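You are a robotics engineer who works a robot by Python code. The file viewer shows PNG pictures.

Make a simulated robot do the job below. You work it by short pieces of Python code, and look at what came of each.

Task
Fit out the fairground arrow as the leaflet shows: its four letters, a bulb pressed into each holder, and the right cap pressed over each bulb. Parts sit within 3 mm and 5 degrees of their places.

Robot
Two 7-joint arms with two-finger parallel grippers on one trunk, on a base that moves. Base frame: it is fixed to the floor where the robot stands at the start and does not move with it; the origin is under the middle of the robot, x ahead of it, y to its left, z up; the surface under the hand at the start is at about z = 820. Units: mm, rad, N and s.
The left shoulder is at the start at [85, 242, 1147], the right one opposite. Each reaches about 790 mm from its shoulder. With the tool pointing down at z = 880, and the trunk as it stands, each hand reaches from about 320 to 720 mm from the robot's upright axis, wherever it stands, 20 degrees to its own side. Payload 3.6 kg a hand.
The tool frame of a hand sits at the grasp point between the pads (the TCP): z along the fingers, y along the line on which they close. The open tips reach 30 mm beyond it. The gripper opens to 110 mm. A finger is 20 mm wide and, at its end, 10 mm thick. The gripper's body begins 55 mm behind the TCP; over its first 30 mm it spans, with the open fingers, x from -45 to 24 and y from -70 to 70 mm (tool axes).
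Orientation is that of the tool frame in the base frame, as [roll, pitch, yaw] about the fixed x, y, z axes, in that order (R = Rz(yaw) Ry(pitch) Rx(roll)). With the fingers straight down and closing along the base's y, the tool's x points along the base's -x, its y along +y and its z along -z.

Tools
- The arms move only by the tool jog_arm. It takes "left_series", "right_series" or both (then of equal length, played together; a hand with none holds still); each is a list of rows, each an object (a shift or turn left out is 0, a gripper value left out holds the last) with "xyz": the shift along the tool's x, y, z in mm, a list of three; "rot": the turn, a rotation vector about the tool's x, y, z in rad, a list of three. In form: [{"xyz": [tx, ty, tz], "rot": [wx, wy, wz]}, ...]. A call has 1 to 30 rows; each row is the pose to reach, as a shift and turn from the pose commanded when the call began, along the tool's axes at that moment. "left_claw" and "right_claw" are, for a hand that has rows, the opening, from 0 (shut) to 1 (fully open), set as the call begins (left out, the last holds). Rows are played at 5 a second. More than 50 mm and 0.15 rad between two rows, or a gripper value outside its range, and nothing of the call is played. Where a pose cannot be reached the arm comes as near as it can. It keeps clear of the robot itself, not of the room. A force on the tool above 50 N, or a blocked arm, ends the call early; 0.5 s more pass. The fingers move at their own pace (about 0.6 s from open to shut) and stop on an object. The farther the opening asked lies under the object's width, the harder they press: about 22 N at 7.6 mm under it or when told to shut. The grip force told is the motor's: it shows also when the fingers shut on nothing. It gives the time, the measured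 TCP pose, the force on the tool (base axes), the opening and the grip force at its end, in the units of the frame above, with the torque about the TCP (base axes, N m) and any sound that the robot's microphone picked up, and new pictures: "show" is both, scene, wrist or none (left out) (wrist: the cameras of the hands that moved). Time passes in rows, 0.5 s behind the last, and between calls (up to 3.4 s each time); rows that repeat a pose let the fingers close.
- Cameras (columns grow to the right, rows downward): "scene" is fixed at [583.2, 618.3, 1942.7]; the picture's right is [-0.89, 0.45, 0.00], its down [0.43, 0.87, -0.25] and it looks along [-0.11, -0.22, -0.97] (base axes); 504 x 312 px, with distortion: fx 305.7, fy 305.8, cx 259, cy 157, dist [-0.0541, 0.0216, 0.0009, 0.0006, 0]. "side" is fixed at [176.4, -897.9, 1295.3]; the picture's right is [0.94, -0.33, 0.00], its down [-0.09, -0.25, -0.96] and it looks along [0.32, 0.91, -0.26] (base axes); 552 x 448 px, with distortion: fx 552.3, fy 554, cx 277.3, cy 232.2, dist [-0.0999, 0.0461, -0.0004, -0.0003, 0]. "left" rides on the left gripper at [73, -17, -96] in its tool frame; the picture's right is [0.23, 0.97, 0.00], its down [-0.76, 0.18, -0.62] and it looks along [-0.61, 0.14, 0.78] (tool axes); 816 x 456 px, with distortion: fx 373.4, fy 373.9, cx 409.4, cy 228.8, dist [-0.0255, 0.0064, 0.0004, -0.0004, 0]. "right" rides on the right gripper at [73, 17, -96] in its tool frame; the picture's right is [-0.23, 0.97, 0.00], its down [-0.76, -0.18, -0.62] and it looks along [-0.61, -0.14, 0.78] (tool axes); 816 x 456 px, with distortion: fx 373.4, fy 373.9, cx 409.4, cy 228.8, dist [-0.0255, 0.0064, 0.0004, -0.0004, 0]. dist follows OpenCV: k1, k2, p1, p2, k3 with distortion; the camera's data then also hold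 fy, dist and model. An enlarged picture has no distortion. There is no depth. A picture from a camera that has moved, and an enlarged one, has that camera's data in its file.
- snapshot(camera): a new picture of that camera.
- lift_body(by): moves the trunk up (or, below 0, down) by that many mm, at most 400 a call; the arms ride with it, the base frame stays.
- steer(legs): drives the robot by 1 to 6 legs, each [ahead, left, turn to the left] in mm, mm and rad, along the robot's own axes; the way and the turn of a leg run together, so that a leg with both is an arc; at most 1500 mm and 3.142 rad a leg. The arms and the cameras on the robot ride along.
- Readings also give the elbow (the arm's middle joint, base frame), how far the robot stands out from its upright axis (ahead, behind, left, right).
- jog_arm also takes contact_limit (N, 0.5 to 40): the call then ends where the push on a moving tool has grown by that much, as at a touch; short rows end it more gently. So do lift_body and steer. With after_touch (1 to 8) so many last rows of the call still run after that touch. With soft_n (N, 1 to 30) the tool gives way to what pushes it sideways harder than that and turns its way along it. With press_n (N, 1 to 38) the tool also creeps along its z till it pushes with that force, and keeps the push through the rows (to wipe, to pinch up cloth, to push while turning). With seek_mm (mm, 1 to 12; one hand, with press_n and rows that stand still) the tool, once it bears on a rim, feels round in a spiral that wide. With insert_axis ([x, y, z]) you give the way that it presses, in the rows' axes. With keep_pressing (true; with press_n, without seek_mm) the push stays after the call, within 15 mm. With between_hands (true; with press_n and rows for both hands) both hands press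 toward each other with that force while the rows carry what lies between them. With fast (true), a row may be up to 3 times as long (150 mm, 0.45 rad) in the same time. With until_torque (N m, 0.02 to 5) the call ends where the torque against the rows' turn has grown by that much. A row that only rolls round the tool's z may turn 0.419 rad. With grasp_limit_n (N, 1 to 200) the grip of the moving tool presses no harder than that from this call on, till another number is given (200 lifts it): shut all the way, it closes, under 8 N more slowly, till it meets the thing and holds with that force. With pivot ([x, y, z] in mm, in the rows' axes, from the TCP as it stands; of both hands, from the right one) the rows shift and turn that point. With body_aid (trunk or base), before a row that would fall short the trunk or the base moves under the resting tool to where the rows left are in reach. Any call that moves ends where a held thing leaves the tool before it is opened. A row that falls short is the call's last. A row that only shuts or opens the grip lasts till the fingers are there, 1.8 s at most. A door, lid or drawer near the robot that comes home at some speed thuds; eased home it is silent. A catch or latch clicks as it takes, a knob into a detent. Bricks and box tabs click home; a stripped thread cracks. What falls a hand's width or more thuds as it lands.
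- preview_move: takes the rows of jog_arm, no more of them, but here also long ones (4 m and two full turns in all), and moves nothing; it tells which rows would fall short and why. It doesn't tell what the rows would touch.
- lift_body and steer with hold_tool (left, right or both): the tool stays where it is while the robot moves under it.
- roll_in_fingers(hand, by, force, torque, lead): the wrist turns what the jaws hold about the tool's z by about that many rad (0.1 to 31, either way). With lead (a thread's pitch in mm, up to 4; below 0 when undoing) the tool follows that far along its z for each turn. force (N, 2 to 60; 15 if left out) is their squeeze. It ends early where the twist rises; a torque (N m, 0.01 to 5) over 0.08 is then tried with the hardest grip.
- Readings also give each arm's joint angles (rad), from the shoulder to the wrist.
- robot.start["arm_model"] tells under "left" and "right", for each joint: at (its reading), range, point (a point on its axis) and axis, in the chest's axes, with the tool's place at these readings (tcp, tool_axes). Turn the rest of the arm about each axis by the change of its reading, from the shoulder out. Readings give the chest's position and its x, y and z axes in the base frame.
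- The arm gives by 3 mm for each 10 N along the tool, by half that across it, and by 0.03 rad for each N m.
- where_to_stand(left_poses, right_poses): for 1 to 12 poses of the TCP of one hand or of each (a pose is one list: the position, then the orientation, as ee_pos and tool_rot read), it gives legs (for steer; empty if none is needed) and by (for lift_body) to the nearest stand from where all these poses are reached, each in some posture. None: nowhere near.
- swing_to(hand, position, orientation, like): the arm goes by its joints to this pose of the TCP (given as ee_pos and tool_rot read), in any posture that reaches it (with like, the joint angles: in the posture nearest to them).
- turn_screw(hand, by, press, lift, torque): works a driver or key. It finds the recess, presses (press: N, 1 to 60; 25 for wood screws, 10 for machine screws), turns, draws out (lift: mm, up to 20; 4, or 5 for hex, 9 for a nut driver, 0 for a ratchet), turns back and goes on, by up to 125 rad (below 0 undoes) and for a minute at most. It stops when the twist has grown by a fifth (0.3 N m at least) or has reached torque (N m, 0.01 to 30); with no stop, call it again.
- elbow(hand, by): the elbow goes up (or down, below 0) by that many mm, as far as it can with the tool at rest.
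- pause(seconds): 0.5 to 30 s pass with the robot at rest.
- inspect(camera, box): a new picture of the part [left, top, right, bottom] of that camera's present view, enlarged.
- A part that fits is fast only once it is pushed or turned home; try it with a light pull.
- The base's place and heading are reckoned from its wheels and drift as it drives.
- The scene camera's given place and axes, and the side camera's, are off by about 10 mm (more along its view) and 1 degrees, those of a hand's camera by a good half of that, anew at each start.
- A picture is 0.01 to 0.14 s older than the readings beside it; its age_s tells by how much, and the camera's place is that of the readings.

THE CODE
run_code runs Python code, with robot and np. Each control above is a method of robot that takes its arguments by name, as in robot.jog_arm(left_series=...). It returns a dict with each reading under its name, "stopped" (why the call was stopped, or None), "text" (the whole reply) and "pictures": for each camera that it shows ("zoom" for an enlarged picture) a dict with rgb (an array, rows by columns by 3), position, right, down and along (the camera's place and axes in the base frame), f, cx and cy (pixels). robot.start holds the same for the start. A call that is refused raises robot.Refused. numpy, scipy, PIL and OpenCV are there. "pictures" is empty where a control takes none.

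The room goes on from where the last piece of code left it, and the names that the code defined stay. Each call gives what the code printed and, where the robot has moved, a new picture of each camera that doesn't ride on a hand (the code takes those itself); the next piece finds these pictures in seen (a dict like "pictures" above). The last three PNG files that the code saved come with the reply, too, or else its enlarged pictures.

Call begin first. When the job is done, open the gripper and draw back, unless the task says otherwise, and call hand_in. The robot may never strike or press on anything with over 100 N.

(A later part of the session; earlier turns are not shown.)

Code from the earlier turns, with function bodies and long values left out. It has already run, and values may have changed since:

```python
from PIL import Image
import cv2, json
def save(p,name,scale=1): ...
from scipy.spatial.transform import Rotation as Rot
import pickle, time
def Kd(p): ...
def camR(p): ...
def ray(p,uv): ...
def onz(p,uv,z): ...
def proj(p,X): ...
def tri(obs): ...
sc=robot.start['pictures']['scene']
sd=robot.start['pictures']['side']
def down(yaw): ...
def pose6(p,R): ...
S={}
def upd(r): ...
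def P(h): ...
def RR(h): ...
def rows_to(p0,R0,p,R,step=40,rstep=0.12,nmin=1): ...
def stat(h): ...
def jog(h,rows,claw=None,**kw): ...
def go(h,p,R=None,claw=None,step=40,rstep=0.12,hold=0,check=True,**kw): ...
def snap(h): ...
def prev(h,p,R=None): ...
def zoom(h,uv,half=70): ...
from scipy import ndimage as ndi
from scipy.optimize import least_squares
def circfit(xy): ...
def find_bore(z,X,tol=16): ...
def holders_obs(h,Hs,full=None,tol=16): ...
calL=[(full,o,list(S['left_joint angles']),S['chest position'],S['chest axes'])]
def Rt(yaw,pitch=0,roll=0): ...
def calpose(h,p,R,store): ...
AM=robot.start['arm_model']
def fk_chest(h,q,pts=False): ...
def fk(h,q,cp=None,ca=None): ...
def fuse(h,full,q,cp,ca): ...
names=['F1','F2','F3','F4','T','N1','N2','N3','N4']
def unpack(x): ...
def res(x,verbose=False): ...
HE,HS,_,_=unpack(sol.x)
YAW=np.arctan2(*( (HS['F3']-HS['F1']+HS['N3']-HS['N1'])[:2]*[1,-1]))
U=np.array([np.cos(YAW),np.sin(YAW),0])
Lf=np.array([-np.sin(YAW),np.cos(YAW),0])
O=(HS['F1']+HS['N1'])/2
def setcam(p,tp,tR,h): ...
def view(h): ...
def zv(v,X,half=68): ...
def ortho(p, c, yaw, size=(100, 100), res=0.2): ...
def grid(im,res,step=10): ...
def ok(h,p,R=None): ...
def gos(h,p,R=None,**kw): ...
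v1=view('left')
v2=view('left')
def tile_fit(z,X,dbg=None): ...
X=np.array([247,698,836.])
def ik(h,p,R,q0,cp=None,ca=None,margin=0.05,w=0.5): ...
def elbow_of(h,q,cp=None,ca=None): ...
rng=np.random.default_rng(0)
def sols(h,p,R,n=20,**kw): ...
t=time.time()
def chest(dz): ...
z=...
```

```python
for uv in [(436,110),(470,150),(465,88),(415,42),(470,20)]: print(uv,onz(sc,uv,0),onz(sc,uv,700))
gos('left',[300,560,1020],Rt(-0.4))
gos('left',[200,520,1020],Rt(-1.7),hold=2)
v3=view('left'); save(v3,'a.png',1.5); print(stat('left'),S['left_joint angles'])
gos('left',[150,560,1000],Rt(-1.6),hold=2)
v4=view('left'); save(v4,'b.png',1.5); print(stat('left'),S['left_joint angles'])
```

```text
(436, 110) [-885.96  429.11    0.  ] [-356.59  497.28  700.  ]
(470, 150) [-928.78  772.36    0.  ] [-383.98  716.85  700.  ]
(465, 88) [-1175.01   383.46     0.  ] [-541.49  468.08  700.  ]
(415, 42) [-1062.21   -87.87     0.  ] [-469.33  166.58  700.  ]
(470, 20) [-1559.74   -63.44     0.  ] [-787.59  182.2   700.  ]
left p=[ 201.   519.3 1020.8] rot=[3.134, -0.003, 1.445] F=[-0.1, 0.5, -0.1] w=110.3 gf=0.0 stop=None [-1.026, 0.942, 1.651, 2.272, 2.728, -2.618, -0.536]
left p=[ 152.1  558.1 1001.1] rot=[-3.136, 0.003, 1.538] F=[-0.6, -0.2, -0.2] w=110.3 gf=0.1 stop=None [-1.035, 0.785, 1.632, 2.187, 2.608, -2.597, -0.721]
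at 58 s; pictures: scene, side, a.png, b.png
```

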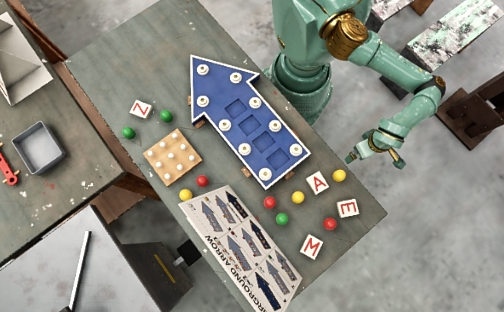

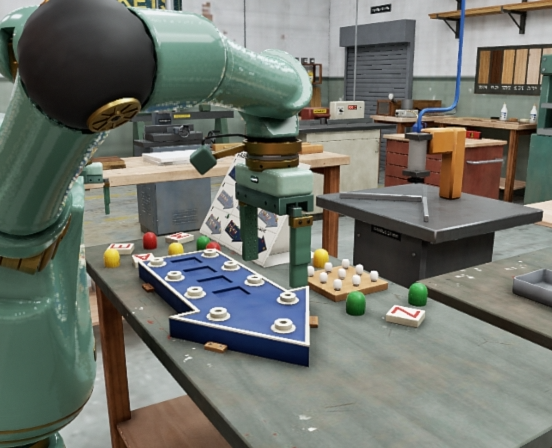

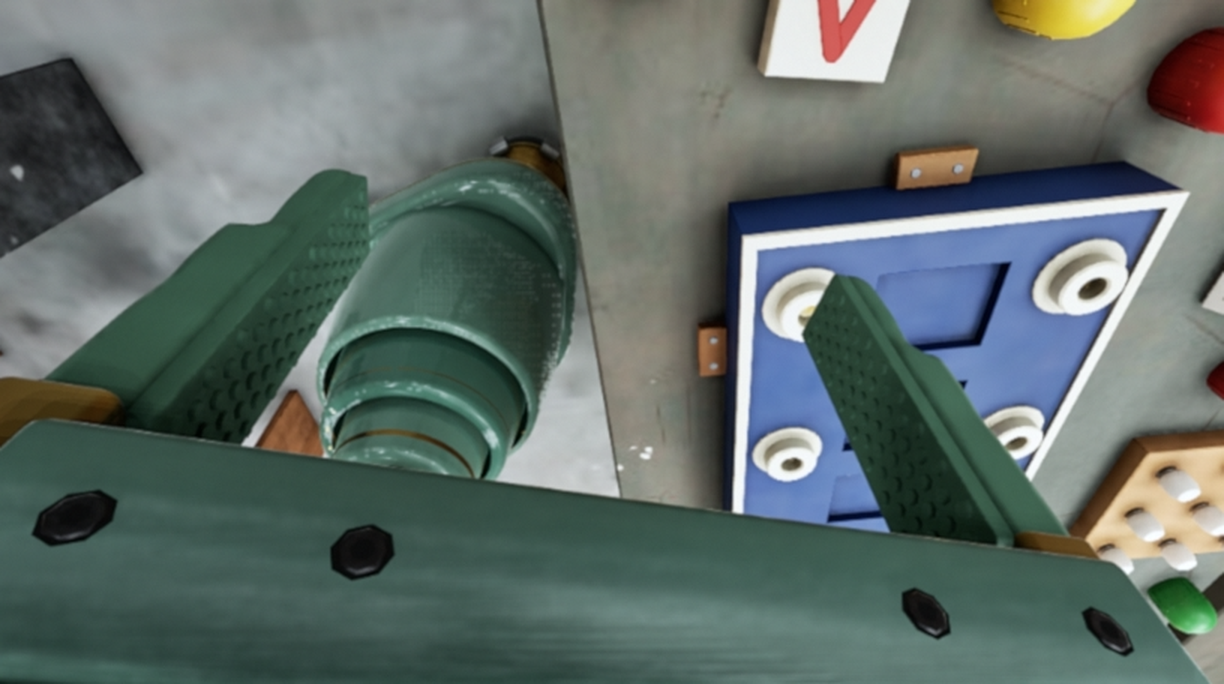

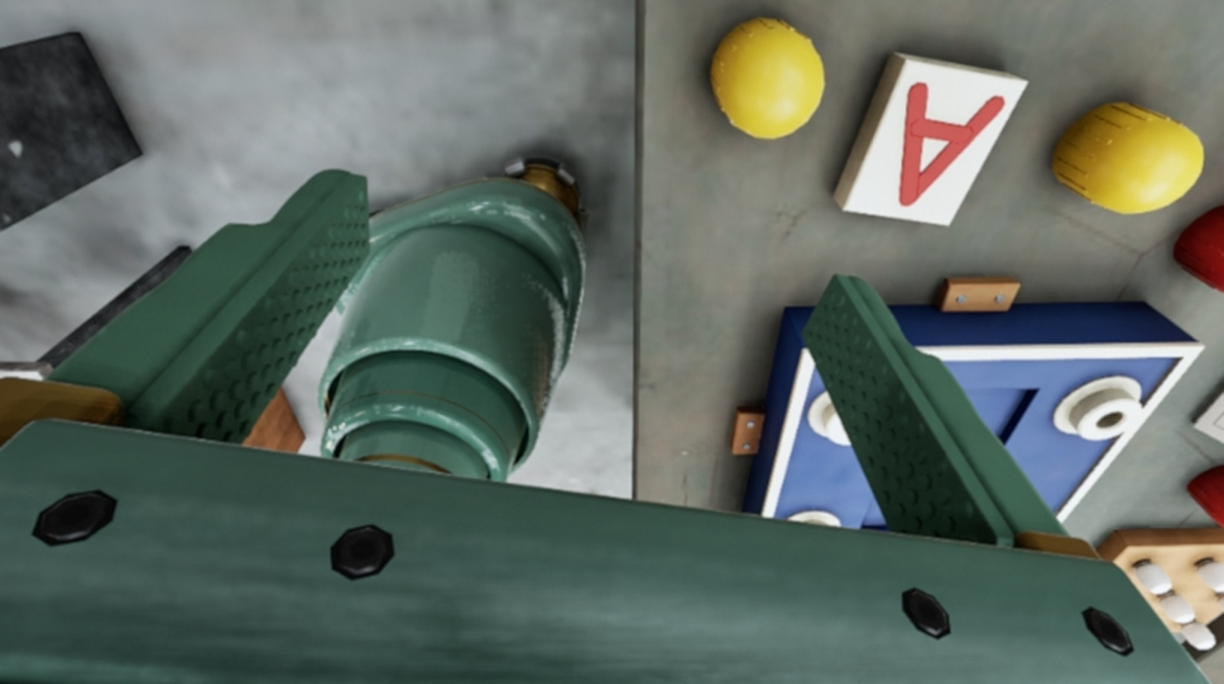

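```python
gos('left',[200,580,1100],Rt(-0.5),hold=0)
print(S['left_joint angles'],S['left_elbow'])
for h,p,y in (('left',[330,520,1100],-0.5),('right',[420,-330,1100],0.2)):
    print(h)
    for q in sorted(sols(h,p,Rt(y),40),key=lambda q:q[0]): print(q,elbow_of(h,q)[3])
```

```text
left hand would fall short: row 4, 5, 6 (row 4: joint 1, 5 at its end (1 is at the shoulder); short by 6.0 mm and 0.052 rad; another posture of the arm reaches the last pose; with body_aid the robot looks for a place from which the rows are in reach)
Traceback (most recent call last):
  File "code21", line 2, in <module>
    gos('left',[200,580,1100],Rt(-0.5),hold=0)
    ~~~^^^^^^^^^^^^^^^^^^^^^^^^^^^^^^^^^^^^^^^
  File "code16", line 7, in gos
    assert ok(h,p,R)
           ~~^^^^^^^
AssertionError
at 58 s; pictures: scene, side
```

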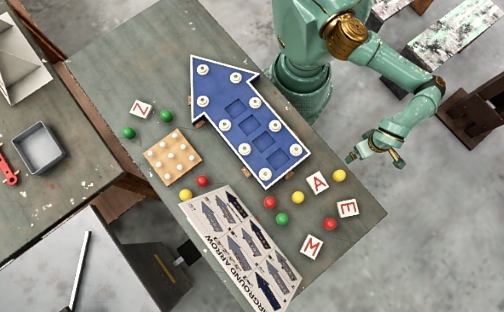

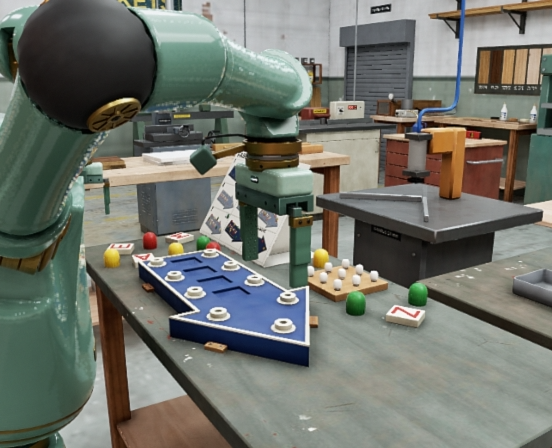

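```python
print(S['left_joint angles'],S['left_elbow'])
for h,p,y in (('left',[400,480,1050],-0.5),('right',[450,-300,1050],0.2)):
    print(h)
    for q in sorted(sols(h,p,Rt(y),50),key=lambda q:q[0]): print(q,elbow_of(h,q)[3])
print(AM['left']['axis'][:3],AM['right']['axis'][:3])
```

```text
[-1.035, 0.785, 1.632, 2.187, 2.608, -2.597, -0.721] [-106.2, 483.5, 1082.4]
left
[-0.6   1.64  1.05  1.86 -2.27  2.27  2.18] [ 128.51  551.05 1168.92]
[-0.4   1.65  0.83  1.86  2.51 -2.24  0.66] [ 127.24  550.83 1173.92]
[ 0.01  2.52 -0.35  1.86 -0.94  1.13  2.21] [ 154.44  432.28 1385.65]
[ 0.01  2.52 -0.35  1.86 -0.94  1.13  2.21] [ 154.44  432.28 1385.65]
[ 0.03  2.49 -0.34  1.86 -0.98  1.15  2.23] [ 151.06  438.28 1381.7 ]
[ 0.03  2.49 -0.34  1.86  2.79 -1.15 -0.28] [ 150.98  438.54 1381.5 ]
[ 0.03  2.48 -0.34  1.86 -0.99  1.15  2.24] [ 150.33  439.6  1380.79]
[ 0.06  2.41 -0.29  1.86  2.71 -1.22 -0.18] [ 141.77  455.79 1368.39]
[ 0.14  2.18 -0.15  1.86 -1.44  1.47  2.38] [ 122.31  500.55 1319.14]
[ 0.15  2.14 -0.13  1.86  2.53 -1.51  0.13] [ 120.54  506.36 1310.46]
[ 0.15  2.13 -0.13  1.86 -1.5   1.52  2.39] [ 120.25  507.13 1309.27]
[ 0.16  2.1  -0.1   1.86  2.51 -1.56  0.17] [ 118.84  512.51 1300.43]
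[ 0.17  2.01 -0.05  1.86 -1.67  1.67  2.38] [ 116.49  524.17 1278.3 ]
[ 0.17  1.91  0.03  1.86  2.47 -1.81  0.35] [ 116.1   535.   1252.04]
[ 0.17  1.92  0.03  1.86  2.47 -1.8   0.34] [ 116.06  534.18 1254.31]
[ 1.04  1.46 -0.49  1.86 -2.54  2.53  2.  ] [ 139.64  549.85 1134.19]
[ 1.2   1.48 -0.68  1.86 -2.47  2.46  2.05] [ 136.75  550.56 1142.38]
[ 1.51  1.5  -1.01  1.86  2.56 -2.4   0.78] [ 133.88  551.02 1150.94]
[ 1.59 -0.14  1.1   1.86  0.36  2.81 -0.28] [ 396.27  222.02 1108.5 ]
[ 1.59 -0.14  1.1   1.86 -0.28 -2.81 -0.92] [ 396.27  222.03 1108.53]
[ 1.6  -0.15  1.11  1.86 -0.34 -2.76 -0.97] [ 396.57  220.26 1112.06]
[ 1.62 -0.16  1.13  1.86  0.45  2.68 -0.16] [ 397.01  217.05 1118.72]
[ 1.63 -0.16  1.14  1.86  0.45  2.67 -0.15] [ 397.06  216.57 1119.78]
[ 1.64 -0.17  1.15  1.86 -0.48 -2.64 -1.07] [ 397.19  215.38 1122.48]
[ 1.66 -0.18  1.17  1.86 -0.55 -2.58 -1.13] [ 397.39  212.52 1129.15]
[ 1.68 -0.18  1.19  1.86 -0.59 -2.54 -1.16] [ 397.43  210.75 1133.52]
[ 1.68  1.51 -1.19  1.86 -2.38  2.37  2.12] [ 132.78  551.13 1154.3 ]
[ 1.69  1.51 -1.2   1.86  2.55 -2.37  0.76] [ 132.77  551.13 1154.45]
[ 1.75 -0.21  1.27  1.86 -0.77 -2.37 -1.27] [ 396.81  203.41 1154.41]
[ 1.76 -0.21  1.28  1.86 -0.79 -2.35 -1.29] [ 396.64  202.62 1157.03]
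[ 1.79  1.51 -1.3   1.86  2.54 -2.36  0.75] [ 132.23  551.16 1156.17]
[ 1.82  1.51 -1.34  1.86  2.54 -2.36  0.74] [ 132.06  551.17 1156.77]
[ 1.84 -0.23  1.36  1.86  0.64  2.21  0.21] [ 394.33  196.89 1179.38]
[ 1.87 -0.24  1.4   1.86  0.65  2.15  0.25] [ 392.87  195.02 1189.05]
[ 1.92 -0.25  1.44  1.86  0.66  2.08  0.3 ] [ 390.79  193.24 1200.55]
[ 1.92  1.51 -1.44  1.86  2.54 -2.34  0.74] [ 131.57  551.18 1158.38]
[ 1.96 -0.25  1.49  1.86  0.67  2.01  0.34] [ 388.22  191.96 1212.59]
[ 2.13 -0.25  1.66  1.86 -1.37 -1.78 -1.53] [ 374.73  192.17 1257.82]
[ 2.41 -0.18  1.96  1.86 -1.76 -1.42 -1.53] [ 339.14  211.31 1328.84]
[ 2.43 -0.17  1.98  1.86  0.56  1.4   0.82] [ 335.91  213.61 1333.61]
[ 2.88  0.17  2.46  1.86 -0.05  0.98  1.56] [ 237.62  312.65 1411.55]
[ 2.92  0.22  2.5   1.86 -0.15  0.96  1.65] [ 226.36  326.67 1413.61]
right
[-0.44  2.25  0.66  1.97  2.5  -1.55  1.01] [ 227.13 -473.14 1304.49]
[-0.39  2.29  0.59  1.97  2.52 -1.48  0.96] [ 225.18 -465.41 1316.86]
[-0.38  2.31  0.56  1.97  2.52 -1.46  0.94] [ 224.57 -462.51 1321.09]
[-0.32  2.38  0.46  1.97  2.56 -1.37  0.85] [ 222.01 -447.43 1340.45]
[-0.26  2.49  0.34  1.97  2.63 -1.25  0.73] [ 219.75 -424.9  1363.26]
[-0.25  2.52  0.31  1.97  2.65 -1.22  0.69] [ 219.34 -417.95 1369.19]
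[ 1.49  1.   -0.92  1.97 -2.7   2.71  2.72] [ 272.72 -491.59 1114.83]
[ 1.65  1.05 -1.13  1.97  2.63 -2.47  1.69] [ 265.11 -499.01 1139.92]
[ 1.71  1.06 -1.2   1.97 -2.38  2.41  2.95] [ 262.58 -500.85 1148.75]
[ 1.71  1.06 -1.21  1.97  2.59 -2.4   1.64] [ 262.39 -500.97 1149.32]
[ 1.75  1.07 -1.26  1.97  2.58 -2.36  1.6 ] [ 260.72 -501.97 1155.2 ]
[ 1.84  1.08 -1.37  1.97  2.55 -2.27  1.54] [ 257.19 -503.59 1167.98]
[ 2.16  1.08 -1.77  1.97  2.49 -2.03  1.36] [ 246.41 -503.62 1210.12]
[ 2.18  1.08 -1.79  1.97  2.49 -2.01  1.35] [ 245.89 -503.41 1212.27]
[ 2.27  1.06 -1.9   1.97  2.48 -1.95  1.3 ] [ 242.91 -501.72 1224.94]
[ 2.32  1.06 -1.96  1.97  2.48 -1.91  1.28] [ 241.36 -500.51 1231.76]
[ 2.44  1.02 -2.12  1.97  2.47 -1.81  1.21] [ 237.05 -495.82 1251.38]
[ 2.72  0.87 -2.52  1.97  2.51 -1.52  0.98] [ 226.23 -469.84 1309.87]
[[0.0, -1.0, -0.0002], [0.8113, -0.0001, 0.5847], [0.3751, -0.7669, -0.5206]] [[0.0, -1.0, -0.0002], [0.6607, 0.0002, -0.7506], [0.7506, 0.008, 0.6607]]
at 58 s; pictures: none, as the robot has not moved
```

```python
def swing(h,p,R,like):
    r=robot.swing_to(hand=h,position=[float(x) for x in p],orientation=[float(x) for x in Rot.from_matrix(R).as_euler('xyz')],like=[float(x) for x in like]); upd(r)
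    print(stat(h),S[h+'_joint angles'],S[h+'_elbow']); return r
gos('left',[300,540,1040],Rt(-1.2))
gos('left',[380,500,1070],Rt(-0.5))
print(S['left_joint angles'])
r=swing('left',[380,500,1070],Rt(-0.5),[2.0,1.5,-1.5,1.86,2.54,-2.34,0.74])
r=swing('right',[440,-300,1090],Rt(0.2),[2.44,1.02,-2.12,1.97,2.47,-1.81,1.21])
print(r['text'])
```

```text
[-1.042, 1.574, 1.58, 1.852, 2.637, -2.468, 0.764]
left p=[ 380.8  502.2 1070.1] rot=[-3.139, -0.002, 2.636] F=[0.7, -0.8, 0.1] w=110.3 gf=0.1 stop=None [-1.033, 1.58, 1.583, 1.847, 2.658, -2.491, 0.777] [115.6, 552.3, 1160.6]
right p=[ 440.5 -300.5 1089.4] rot=[3.141, -0.001, -2.942] F=[-0.1, 0.0, -0.3] w=110.0 gf=0.0 stop=None [2.531, 1.025, -2.098, 1.96, 2.604, -1.927, 1.257] [227.7, -495.3, 1265.0]
clock: 71.5
left_ee_pos: [380.4, 499.3, 1070.5]
left_tool_rot: [-3.139, -0.002, 2.636]
left_wrist_force: [0.3, 0.0, -0.2]
left_wrist_torque: [0.02, 0.01, -0.01]
left_grip_width: 110.3
left_grip_force: 0.1
left_joint angles: [-1.035, 1.58, 1.581, 1.848, 2.653, -2.484, 0.775]
left_elbow: [116.1, 552.2, 1157.7]
right_ee_pos: [440.5, -300.5, 1089.4]
right_tool_rot: [3.141, -0.001, -2.942]
right_wrist_force: [-0.1, 0.0, -0.3]
right_wrist_torque: [0.0, -0.03, 0.03]
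right_grip_width: 110.0
right_grip_force: 0.0
right_joint angles: [2.531, 1.025, -2.098, 1.96, 2.604, -1.927, 1.257]
right_elbow: [227.7, -495.3, 1265.0]
trunk travel left (down, up): [-263.0, 500.0]
robot x, y, heading: [1.6, 0.6, 0.001]
stands out: [493.0, 277.0, 611.0, 570.0]
chest position: [65.6, 0.4, 1150.9]
chest axes: [[0.9834, 0.0, -0.1815], [0.0, 1.0, 0.0], [0.1815, -0.0001, 0.9834]]
at 72 s; pictures: scene, side
```

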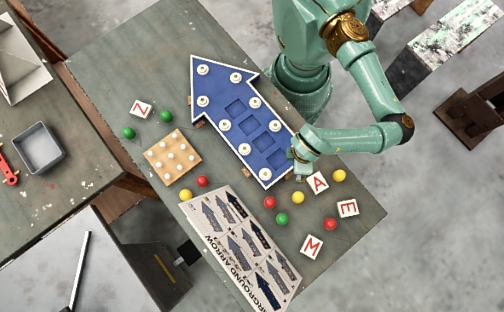

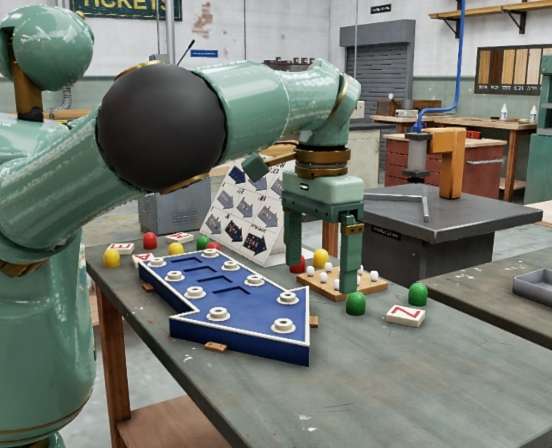

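```python
p=np.array([470,380,1080.]); R=Rt(-0.3)
q,e=ik('left',p,R,np.array([2.3,1.1,-2.0,1.86,2.5,-1.9,0.74])); print(q,e,elbow_of('left',q)[3])
q0=np.array(S['left_joint angles'])
for s in np.linspace(0,1,9):
    pp,Rr=fk('left',q0+(q-q0)*s); print(pp,Rr[:,2],elbow_of('left',q0+(q-q0)*s)[3])
try: r=swing('left',p,R,q); print(r['text'][-500:])
except robot.Refused as e: print(e)
```

```text
[ 2.44  1.13 -2.06  1.76  2.55 -2.03  0.96] 0.00045974207675437994 [ 214.85  512.58 1236.96]
[ 380.04  499.9  1070.31] [-0. -0. -1.] [ 114.69  553.61 1159.01]
[ 371.56  504.72 1054.89] [-0.   -0.08 -1.  ] [ 101.76  554.8  1146.93]
[ 374.02  494.37 1033.24] [ 0.   -0.18 -0.98] [ 101.34  554.1  1126.31]
[ 389.31  467.59 1014.4 ] [-0.   -0.27 -0.96] [ 116.95  550.88 1106.48]
[ 412.8   429.34 1006.16] [-0.02 -0.33 -0.94] [ 146.22  545.07 1097.51]
[ 436.75  389.76 1010.84] [-0.05 -0.33 -0.94] [ 181.34  537.2  1106.84]
[ 455.55  361.48 1025.94] [-0.06 -0.27 -0.96] [ 211.32  528.34 1136.64]
[ 467.32  355.99 1048.88] [-0.04 -0.15 -0.99] [ 225.18  519.76 1183.06]
[ 470.  380. 1080.] [ 0.  0. -1.] [ 214.85  512.58 1236.96]
left p=[ 470.3  380.1 1080.6] rot=[-3.136, 0.002, 2.838] F=[0.1, 0.2, -0.9] w=110.3 gf=0.0 stop=None [2.386, 1.14, -1.991, 1.761, 2.553, -2.072, 0.981] [218.0, 511.8, 1228.0]
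ol_rot: [-3.14, -0.001, -2.94]
right_wrist_force: [0.2, -0.4, -0.3]
right_wrist_torque: [-0.01, -0.01, -0.01]
right_grip_width: 110.0
right_grip_force: 0.1
right_joint angles: [2.525, 1.025, -2.094, 1.96, 2.602, -1.927, 1.257]
right_elbow: [223.4, -495.3, 1264.9]
trunk travel left (down, up): [-263.0, 500.0]
robot x, y, heading: [1.6, 0.6, 0.001]
stands out: [524.0, 277.0, 585.0, 570.0]
chest position: [65.4, 0.5, 1151.3]
chest axes: [[0.9835, 0.0, -0.181], [0.0, 1.0, 0.0], [0.181, 0.0, 0.9835]]
at 78 s; pictures: scene, side
```

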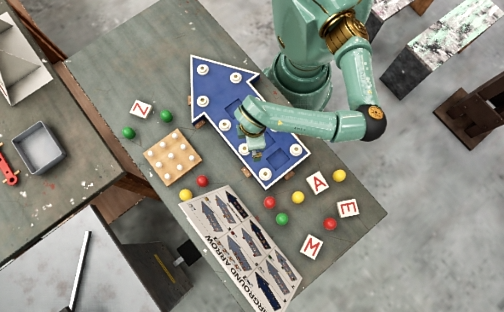

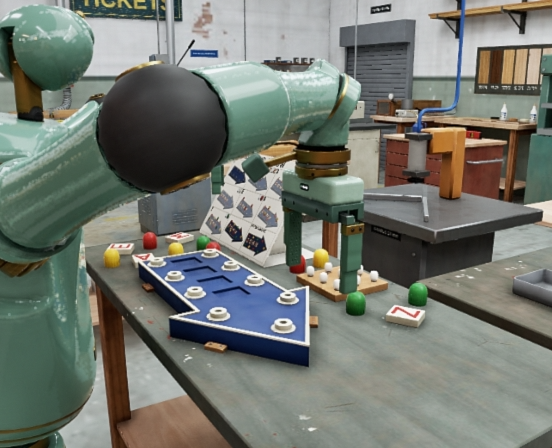

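```python
r=upd(robot.steer(legs=[[0,0,0.213],[0,220,0]])); print(r['text'])
# exact model of the holders
MOD=dict(F1=(73,0),F2=(73,120),F3=(73,240),F4=(80,370),T=(0,480),N1=(-73,0),N2=(-73,120),N3=(-73,240),N4=(-80,370))
def AR(u,s,z): 
    X=O+u*U-s*Lf; X[2]=z; return X
HZ=873.0
HW={n:AR(u,s,HZ) for n,(u,s) in MOD.items()}
DR=dict(t=np.zeros(3),a=0.0)   # world = Rz(a)*reckoned + t
def Rz(a): return Rot.from_rotvec([0,0,a]).as_matrix()
def toW(p,R): return Rz(DR['a'])@p+DR['t'],Rz(DR['a'])@R
def toB(p,R): return Rz(-DR['a'])@(np.array(p,float)-DR['t']),Rz(-DR['a'])@R
def view(h):
    f=snap(h); tp,tR=fuse(h,f,S[h+'_joint angles'],S['chest position'],S['chest axes'])
    v=setcam(f,*toW(tp,tR),h); v['bp']=tp; v['bR']=tR; return v
def gow(h,p,R=None,**kw):
    if R is None: R=toW(P(h),RR(h))[1]
    return gos(h,*toB(p,R),**kw)
EMPTY=list(names)
def solve_pose(v,obs,sxy=10,syaw=20):
    h=v['hand']
    def f(d):
        R1=Rot.from_rotvec(d[3:]/1000).as_matrix()@v['tR']; c=v['tp']+d[:3]+R1@HE[h][0]; Rc=R1@HE[h][1]
        out=[d[:2]/sxy,[d[2]/0.6],d[3:5]/1.3,[d[5]/syaw]]
        for X,n in obs:
            Y=Rc.T@(X-c); out.append((Y[:2]/Y[2]-n)*Y[2]/0.06)
        return np.concatenate(out)
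    o=least_squares(f,np.zeros(6),loss='soft_l1',f_scale=3); d=o.x
    w=setcam(v,v['tp']+d[:3],Rot.from_rotvec(d[3:]/1000).as_matrix()@v['tR'],h)
    return w,d,np.abs(o.fun[6:]).max()*0.06
def bores(v,which=None,tol=16,nmax=5):
    obs=[];used=[]
    for n in sorted(which or EMPTY,key=lambda n:np.linalg.norm(HW[n]-v['position'])):
        X=HW[n]
        if (X-v['position'])@v['along']<40: continue
        uv=proj(v,X)
        if not(20<uv[0]<796 and 15<uv[1]<330): continue
        z=zv(v,X,max(68,int(373*45/np.linalg.norm(X-v['position'])))); b=find_bore(z,X,tol)
        if b is None or b[2]>0.12 or abs(b[1]-7.2)>0.35: continue
        y=camR(z).T@(b[0]-z['position']); obs.append((X,y[:2]/y[2])); used.append((n,round(b[1],2)))
        if len(obs)>=nmax: break
    return obs,used
def localize(h,update=True,**kw):
    v=view(h); obs,used=bores(v,**kw)
    if not obs: print('no holders seen'); return v
    w,d,e=solve_pose(v,obs,*((20,30) if update else (3,2.5)))
    print('loc',used,'corr',d,'res',round(e,3))
    if update:
        DR['a']+=d[5]/1000; DR['t']=np.r_[(w['tp']-Rz(DR['a'])@v['bp'])[:2],0]; print(DR)
    return w
gow('left',[370,440,1040],Rt(-0.5),hold=2)
v=localize('left'); save(v,'a.png')
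```

```text
clock: 80.6
left_ee_pos: [330.0, 690.0, 1080.5]
left_tool_rot: [-3.136, 0.002, 3.049]
left_wrist_force: [0.4, -1.0, 0.4]
left_wrist_torque: [-0.02, 0.03, -0.01]
left_grip_width: 110.3
left_grip_force: 0.1
left_joint angles: [2.386, 1.14, -1.991, 1.761, 2.553, -2.072, 0.981]
left_elbow: [53.4, 771.6, 1227.5]
right_ee_pos: [444.5, 18.4, 1091.3]
right_tool_rot: [-3.14, -0.001, -2.729]
right_wrist_force: [-0.4, 0.2, -0.3]
right_wrist_torque: [0.0, -0.01, -0.01]
right_grip_width: 110.0
right_grip_force: 0.1
right_joint angles: [2.525, 1.025, -2.094, 1.96, 2.601, -1.927, 1.257]
right_elbow: [277.3, -217.5, 1267.2]
trunk travel left (down, up): [-265.0, 498.0]
robot x, y, heading: [-46.7, 218.2, 0.211]
stands out: [525.0, 287.0, 586.0, 569.0]
chest position: [14.2, 234.2, 1153.4]
chest axes: [[0.9615, 0.2064, -0.1812], [-0.21, 0.9777, -0.0006], [0.177, 0.0386, 0.9834]]
loc [('N2', np.float64(7.06)), ('F1', np.float64(7.04)), ('F2', np.float64(7.02)), ('N3', np.float64(7.0)), ('F3', np.float64(6.99))] corr [ 0.05  1.53  0.58 -0.81  0.04  3.74] res 0.021
{'t': array([1.7 , 0.14, 0.  ]), 'a': np.float64(0.003739849247709928)}
at 83 s; pictures: scene, side, a.png
```

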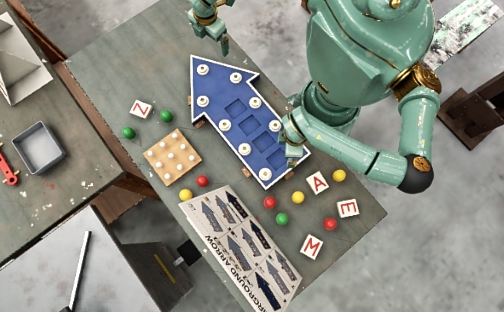

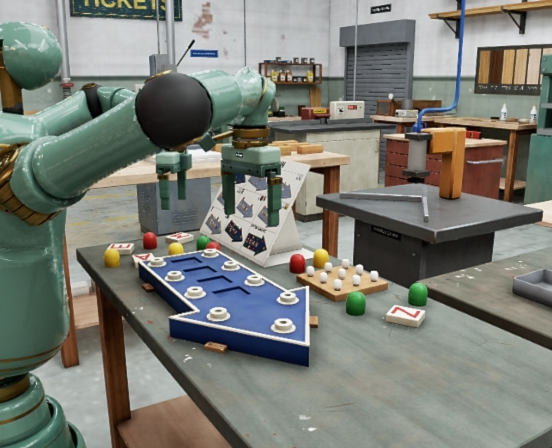

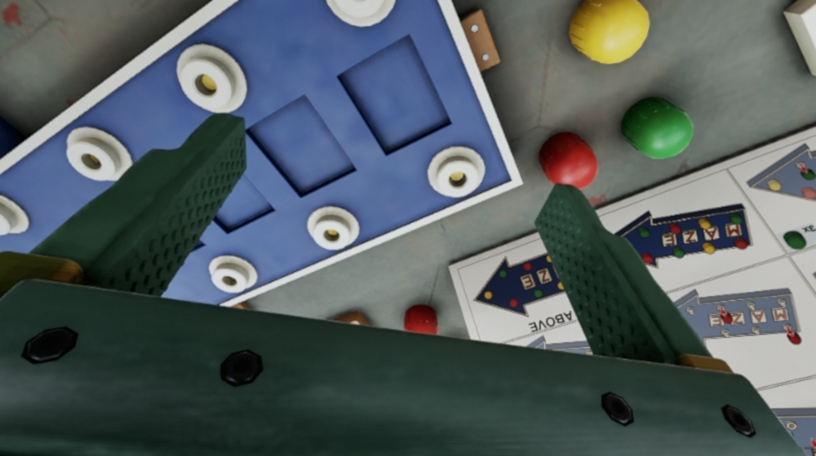

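```python
def pocket_edges(v,s,zt=859.0,name=None):
    c=AR(0,s,zt); z=zv(v,c,int(373*75/np.linalg.norm(c-v['position'])))
    res=0.1; im=ortho(z,c,YAW,(80,90),res); g=cv2.GaussianBlur(im[...,2].astype(float),(0,0),1.2)
    hh,w=g.shape; px=g[hh//2-150:hh//2+150].mean(0); py=g[:,w//2-120:w//2+120].mean(1)
    def ed(pr,c0,sg):
        d=np.gradient(pr)*sg; i0=int(c0-15); i=i0+np.argmax(d[i0:i0+30]); return (i-(len(pr)-1)/2)*res,round(d[i],1)
    out=[ed(px,w/2-283,-1),ed(px,w/2+283,1),ed(py,hh/2-343,-1),ed(py,hh/2+343,1)]
    cam=v['position']-c
    print('s',s,'cam(s,u,h)',np.array([-cam@Lf,cam@U,cam[2]]),'L,R,far,near',np.array(out).T.round(2).tolist())
    return grid(im,res,5)
a=[pocket_edges(v,s) for s in (15.5,99.5)]
gow('left',[440,380,1040],Rt(-2.4),hold=2)
v=localize('left',update=False)
a+=[pocket_edges(v,s) for s in (99.5,183.5)]
Image.fromarray(np.vstack([np.hstack(a[:2]),np.hstack(a[2:])])).resize((1067,1200)).save('a.png')
```

```text
s 15.5 cam(s,u,h) [-48.81 -78.92 268.84] L,R,far,near [[-28.85, 28.25, -34.75, 34.85], [11.1, 11.9, 16.4, 9.3]]
s 99.5 cam(s,u,h) [-132.81  -78.92  268.84] L,R,far,near [[-28.95, 28.55, -34.75, 34.85], [7.6, 11.5, 16.4, 9.1]]
loc [('N2', np.float64(7.04)), ('F3', np.float64(7.05)), ('N3', np.float64(7.02))] corr [ 0.98 -0.36 -0.41 -0.06  0.13 -0.97] res 0.014
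s 99.5 cam(s,u,h) [-75.06  83.44 272.91] L,R,far,near [[-28.75, 28.25, -34.05, 35.05], [12.6, 13.6, 15.8, 12.4]]
s 183.5 cam(s,u,h) [-159.06   83.44  272.91] L,R,far,near [[-28.45, 28.55, -34.05, 35.05], [5.9, 11.4, 17.4, 13.0]]
at 87 s; pictures: scene, side, a.png
```

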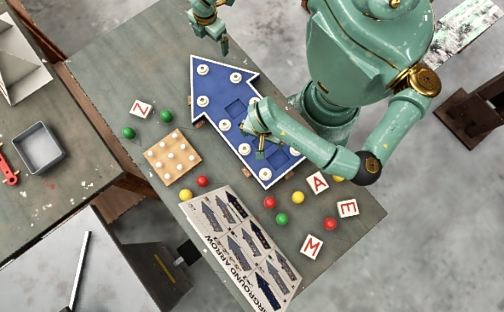

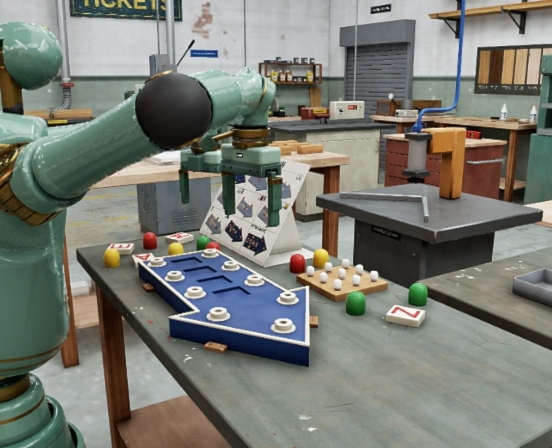

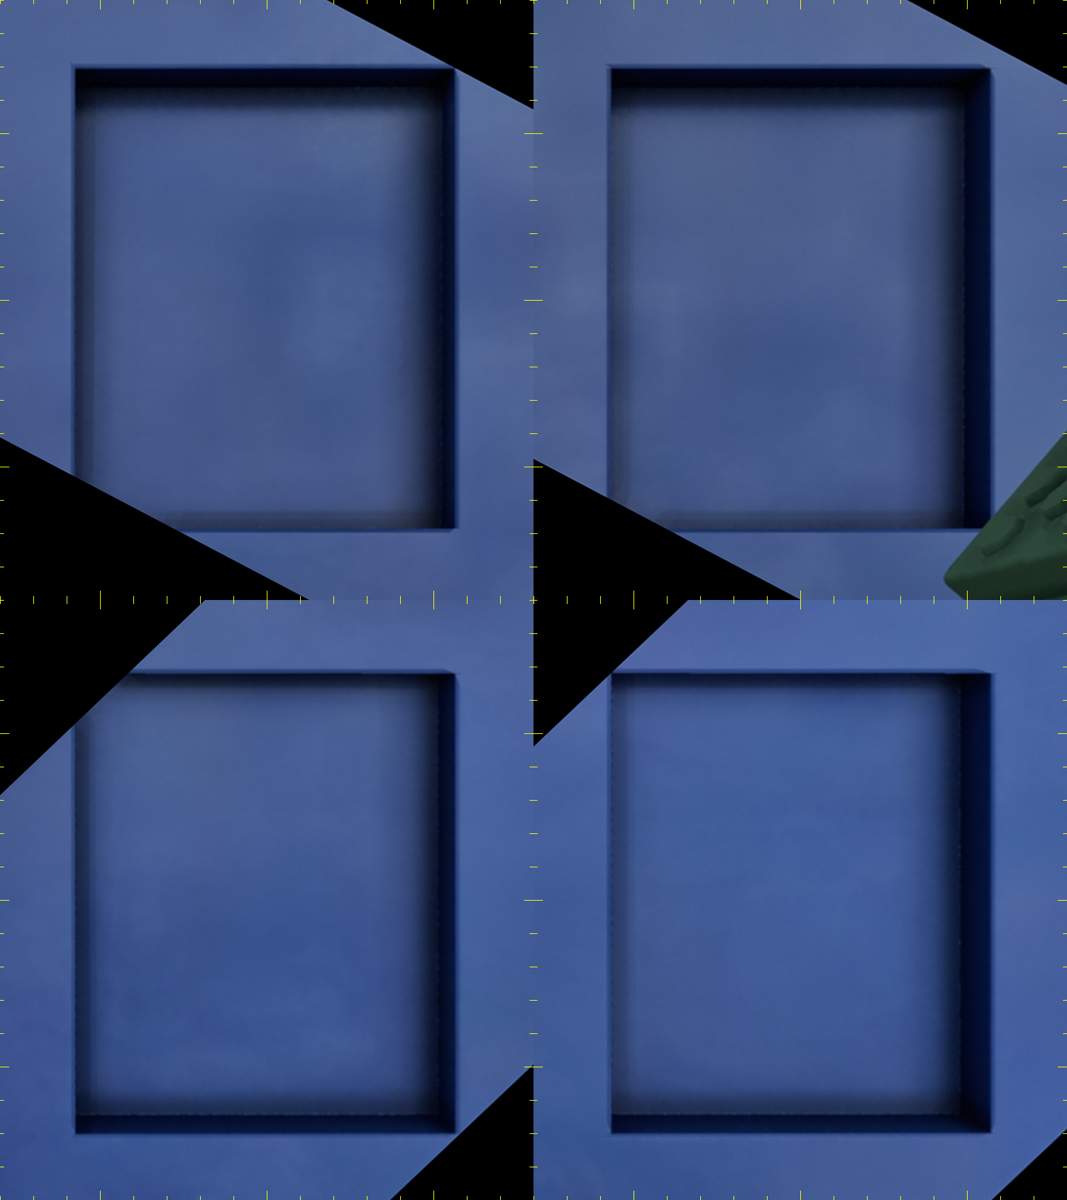

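```python
PK={k:AR(0,s,859.8) for k,s in zip('MAZE',(15,99,183,267))}
def claw(h,w,n=4,**kw):
    r=jog(h,[dict(xyz=[0,0,0])]*n,claw=min(1,max(0,w/110)),**kw); return r
def toolcam(p,h): return setcam(p,np.zeros(3),np.eye(3),h)
def draw_tool(v,pts,col=(255,0,0),im=None):
    im=v['rgb'].copy() if im is None else im
    for uv in np.atleast_2d(proj(toolcam(v,v['hand']),pts)): cv2.circle(im,(int(round(uv[0])),int(round(uv[1]))),2,col,-1)
    return im
ims=[]
for w in (110,55,18):
    claw('left',w); v=view('left'); g=S['left_grip_width']; print(g)
    ims.append(draw_tool(v,[[x,y*g/2,z] for x in(-10,10) for y in(-1,1) for z in(0,30)]+[[0,0,0]]))
Image.fromarray(np.vstack(ims)).save('a.png')
```

```text
110.3
54.5
17.3
at 90 s; pictures: scene, side, a.png
```

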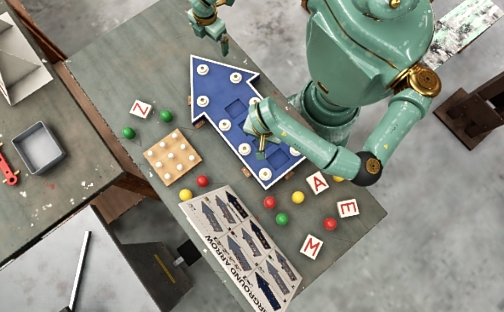

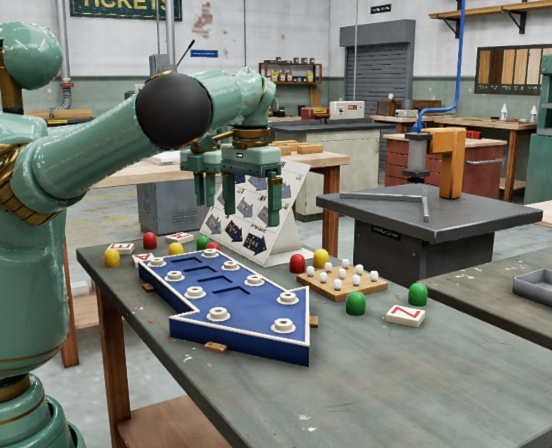

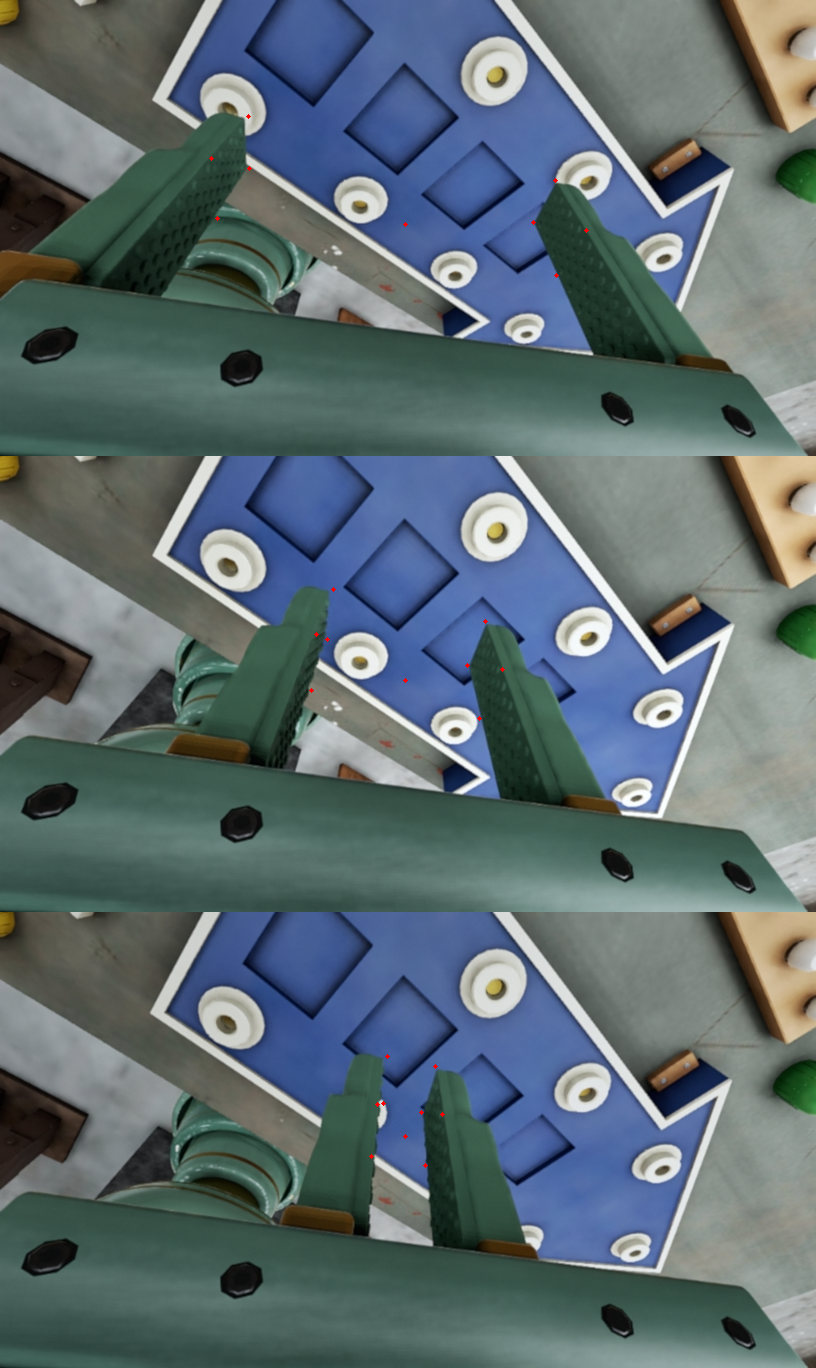

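```python
def yaw_of(R): return np.arctan2(-R[1,0],-R[0,0])
def wrap(a): return (a+np.pi)%(2*np.pi)-np.pi
def rel(h,v,p,R=None,step=20,hold=2,claw=None,rstep=0.08,**kw):
    # move by the difference between the seen pose v and the wanted pose
    R=v['tR'] if R is None else R
    rows=rows_to(v['tp'],v['tR'],p,R,step,rstep)
    return jog(h,rows+[rows[-1]]*hold,claw,**kw)
def now(h):
    return view(h)
claw('left',80,1)
gow('left',[430,600,1010],Rt(-2.54))
gow('left',[430.3,758.3,930],Rt(-2.54),hold=2)
v=view('left'); X=np.array([430.3,758.3,839.7]); z=zv(v,X,170)
q,e=tile_fit(z,X,'b.png'); print(q,e,v['tp'],yaw_of(v['tR']),S['left_joint angles'],S['left_elbow']); save(v,'a.png')
```

```text
[430.8  761.21   0.6   66.37  54.54] 0.026553881999888063 [430.69 757.45 928.78] -2.5416849106778736 [1.389, 0.862, -1.023, 1.189, 1.988, -2.143, -1.777] [143.5, 737.0, 1084.8]
at 95 s; pictures: scene, side, b.png, a.png
```

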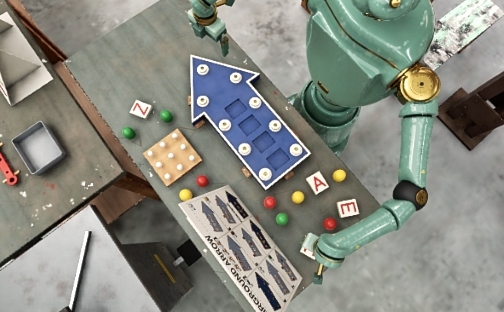

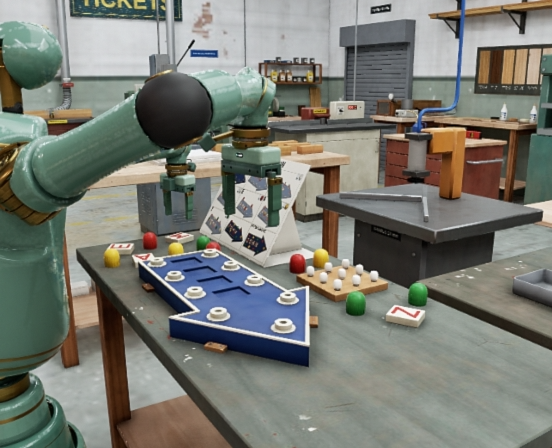

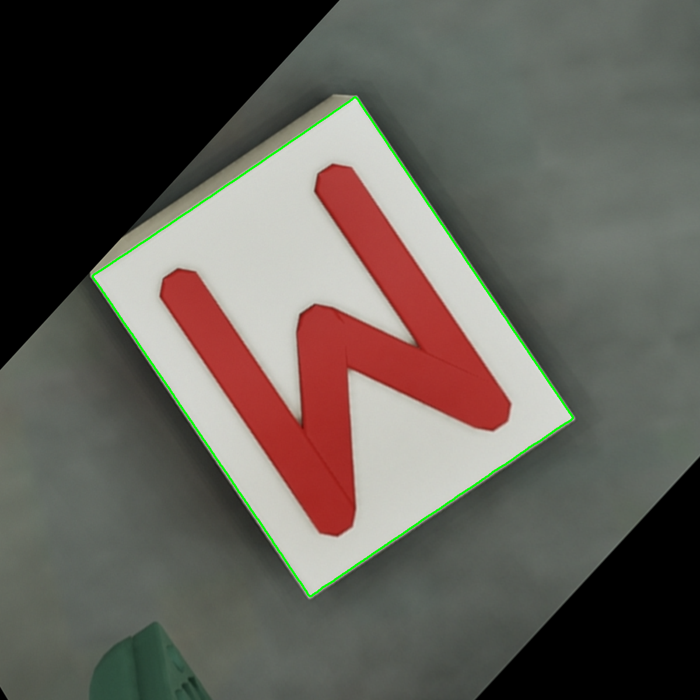

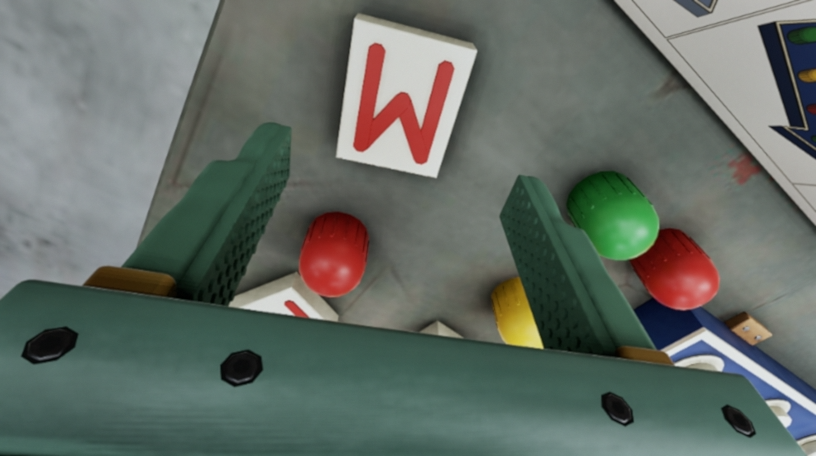

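```python
q1=q.copy(); c1=v['position'].copy()
rel('left',v,[430,760.4,878],Rt(q[2]-np.pi)); 
v=view('left'); z=zv(v,X,230)
q,e=tile_fit(z,X,'b.png'); print(q,e,v['tp'],yaw_of(v['tR']),v['position'],c1); save(v,'a.png')
for k in (3,4):
    a1=q1[k]/(c1[2]-X[2]); a2=q[k]/(v['position'][2]-X[2]); zt=(a2*v['position'][2]-a1*c1[2])/(a2-a1); print(zt,a2*(v['position'][2]-zt))
```

```text
[430.37 761.21   0.6   66.41  54.17] 0.061774903609574494 [430.53 761.17 880.23] -2.5402758668950676 [476.31 811.53 969.89] [ 477.17  807.11 1018.47]
839.9559928388819 66.27473756974106
836.3010446774731 55.57923372217799
at 96 s; pictures: scene, side, b.png, a.png
```

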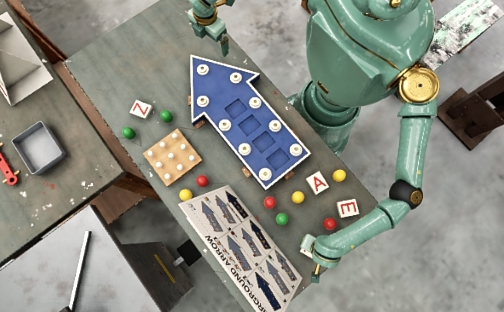

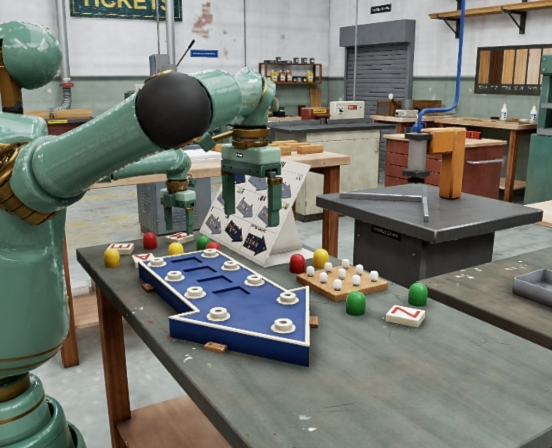

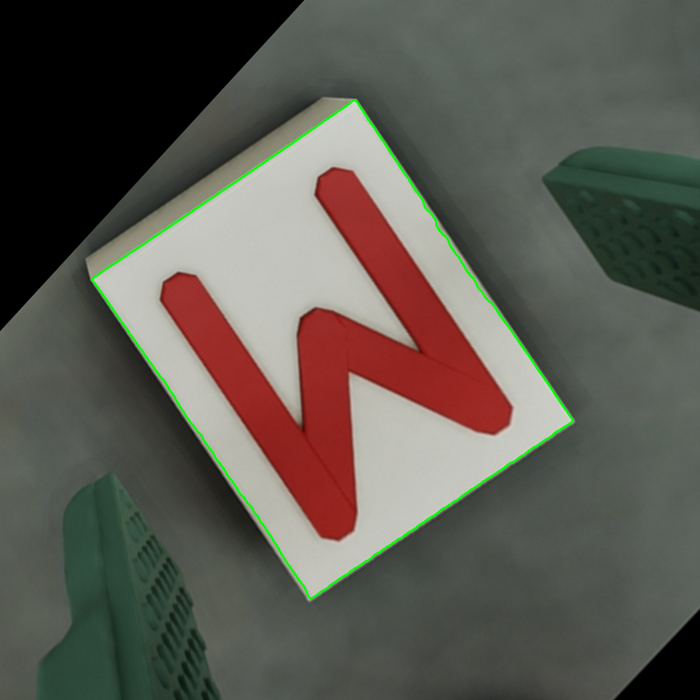

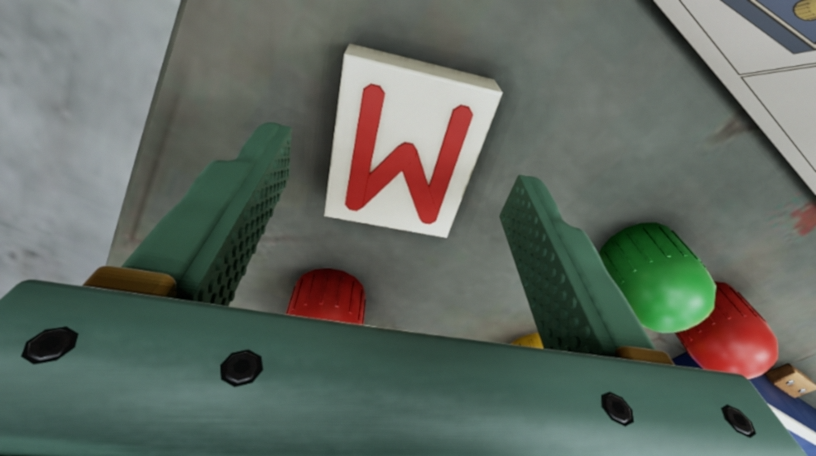

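```python
rel('left',v,[430.2,760.8,857],Rt(q[2]-np.pi),step=8,contact_limit=4); print(stat('left'))
v=view('left'); print(v['tp'])
r=rel('left',v,v['tp']-[0,0,12],step=1,hold=0,contact_limit=2.5); print(r['text'])
v=view('left'); print(v['tp']); save(v,'a.png')
```

```text
left p=[430.2 757.7 856.2] rot=[3.138, -0.001, 0.59] F=[-0.8, -0.4, -0.2] w=79.9 gf=0.1 stop=None
[429.65 759.25 856.29]
clock: 99.9
left_ee_pos: [430.8, 757.1, 850.1]
left_tool_rot: [3.14, -0.001, 0.59]
left_wrist_force: [-1.8, -0.5, 1.0]
left_wrist_torque: [-0.02, 0.02, -0.03]
left_grip_width: 79.8
left_grip_force: 0.1
left_joint angles: [1.234, 0.817, -0.99, 1.114, 1.801, -1.922, -1.951]
left_elbow: [141.9, 725.7, 1048.4]
right_ee_pos: [444.2, 19.6, 1088.7]
right_tool_rot: [-3.14, -0.001, -2.729]
right_wrist_force: [-0.4, 0.6, -0.1]
right_wrist_torque: [0.01, -0.03, -0.01]
right_grip_width: 110.0
right_grip_force: 0.0
right_joint angles: [2.522, 1.025, -2.094, 1.96, 2.597, -1.925, 1.255]
right_elbow: [273.1, -215.4, 1266.6]
left joints allow a turn about the tool's z of: [1.047, -5.061]
trunk travel left (down, up): [-266.0, 497.0]
robot x, y, heading: [-46.6, 217.8, 0.211]
stands out: [670.0, 287.0, 526.0, 570.0]
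chest position: [13.7, 233.8, 1152.2]
chest axes: [[0.9618, 0.2065, -0.18], [-0.2099, 0.9777, 0.0001], [0.176, 0.0376, 0.9837]]
stopped in row 9 (left hand): the force on the tool changed by as much as was asked; the commanded pose now lies on the row's line, as far along as the tool got
[429.71 757.99 849.98]
at 100 s; pictures: scene, side, a.png
```

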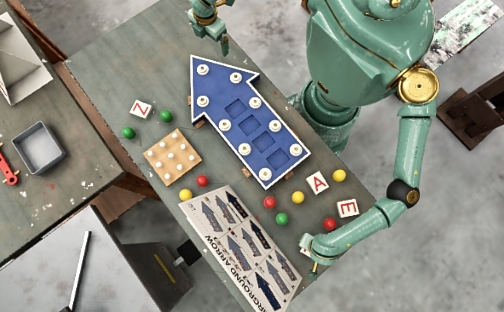

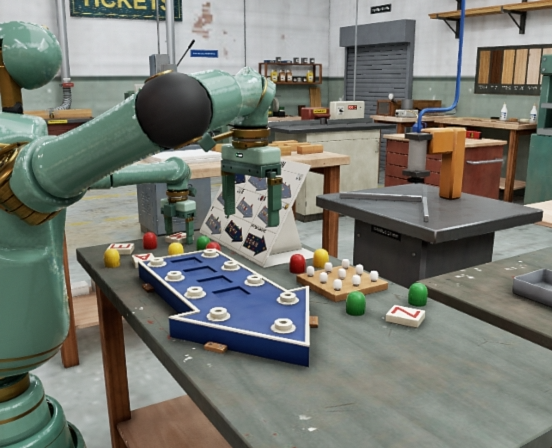

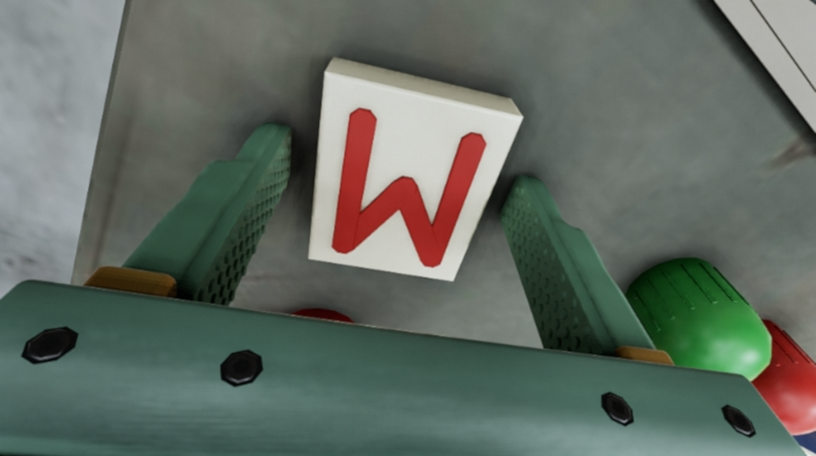

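```python
z=zv(v,[430.2,760.8,836],200); save(z,'a.png',1.5); vt=v; zt_=z
for zz in (836,838,840):
    print(zz,tile_fit(z,np.array([430.2,760.8,zz]))[0])
r=rel('left',v,[430.2,760.8,858.3],Rt(q[2]-np.pi),step=10)
v=view('left'); print(v['tp'],yaw_of(v['tR']))
```

```text
836 [430.2  760.8    1.57 119.9  119.9 ]
838 [430.2  760.8    1.57 119.9  119.9 ]
840 [430.2  760.8    1.57 119.9  119.9 ]
[429.79 763.33 857.71] -2.5396843955864328
at 101 s; pictures: scene, side, a.png
```

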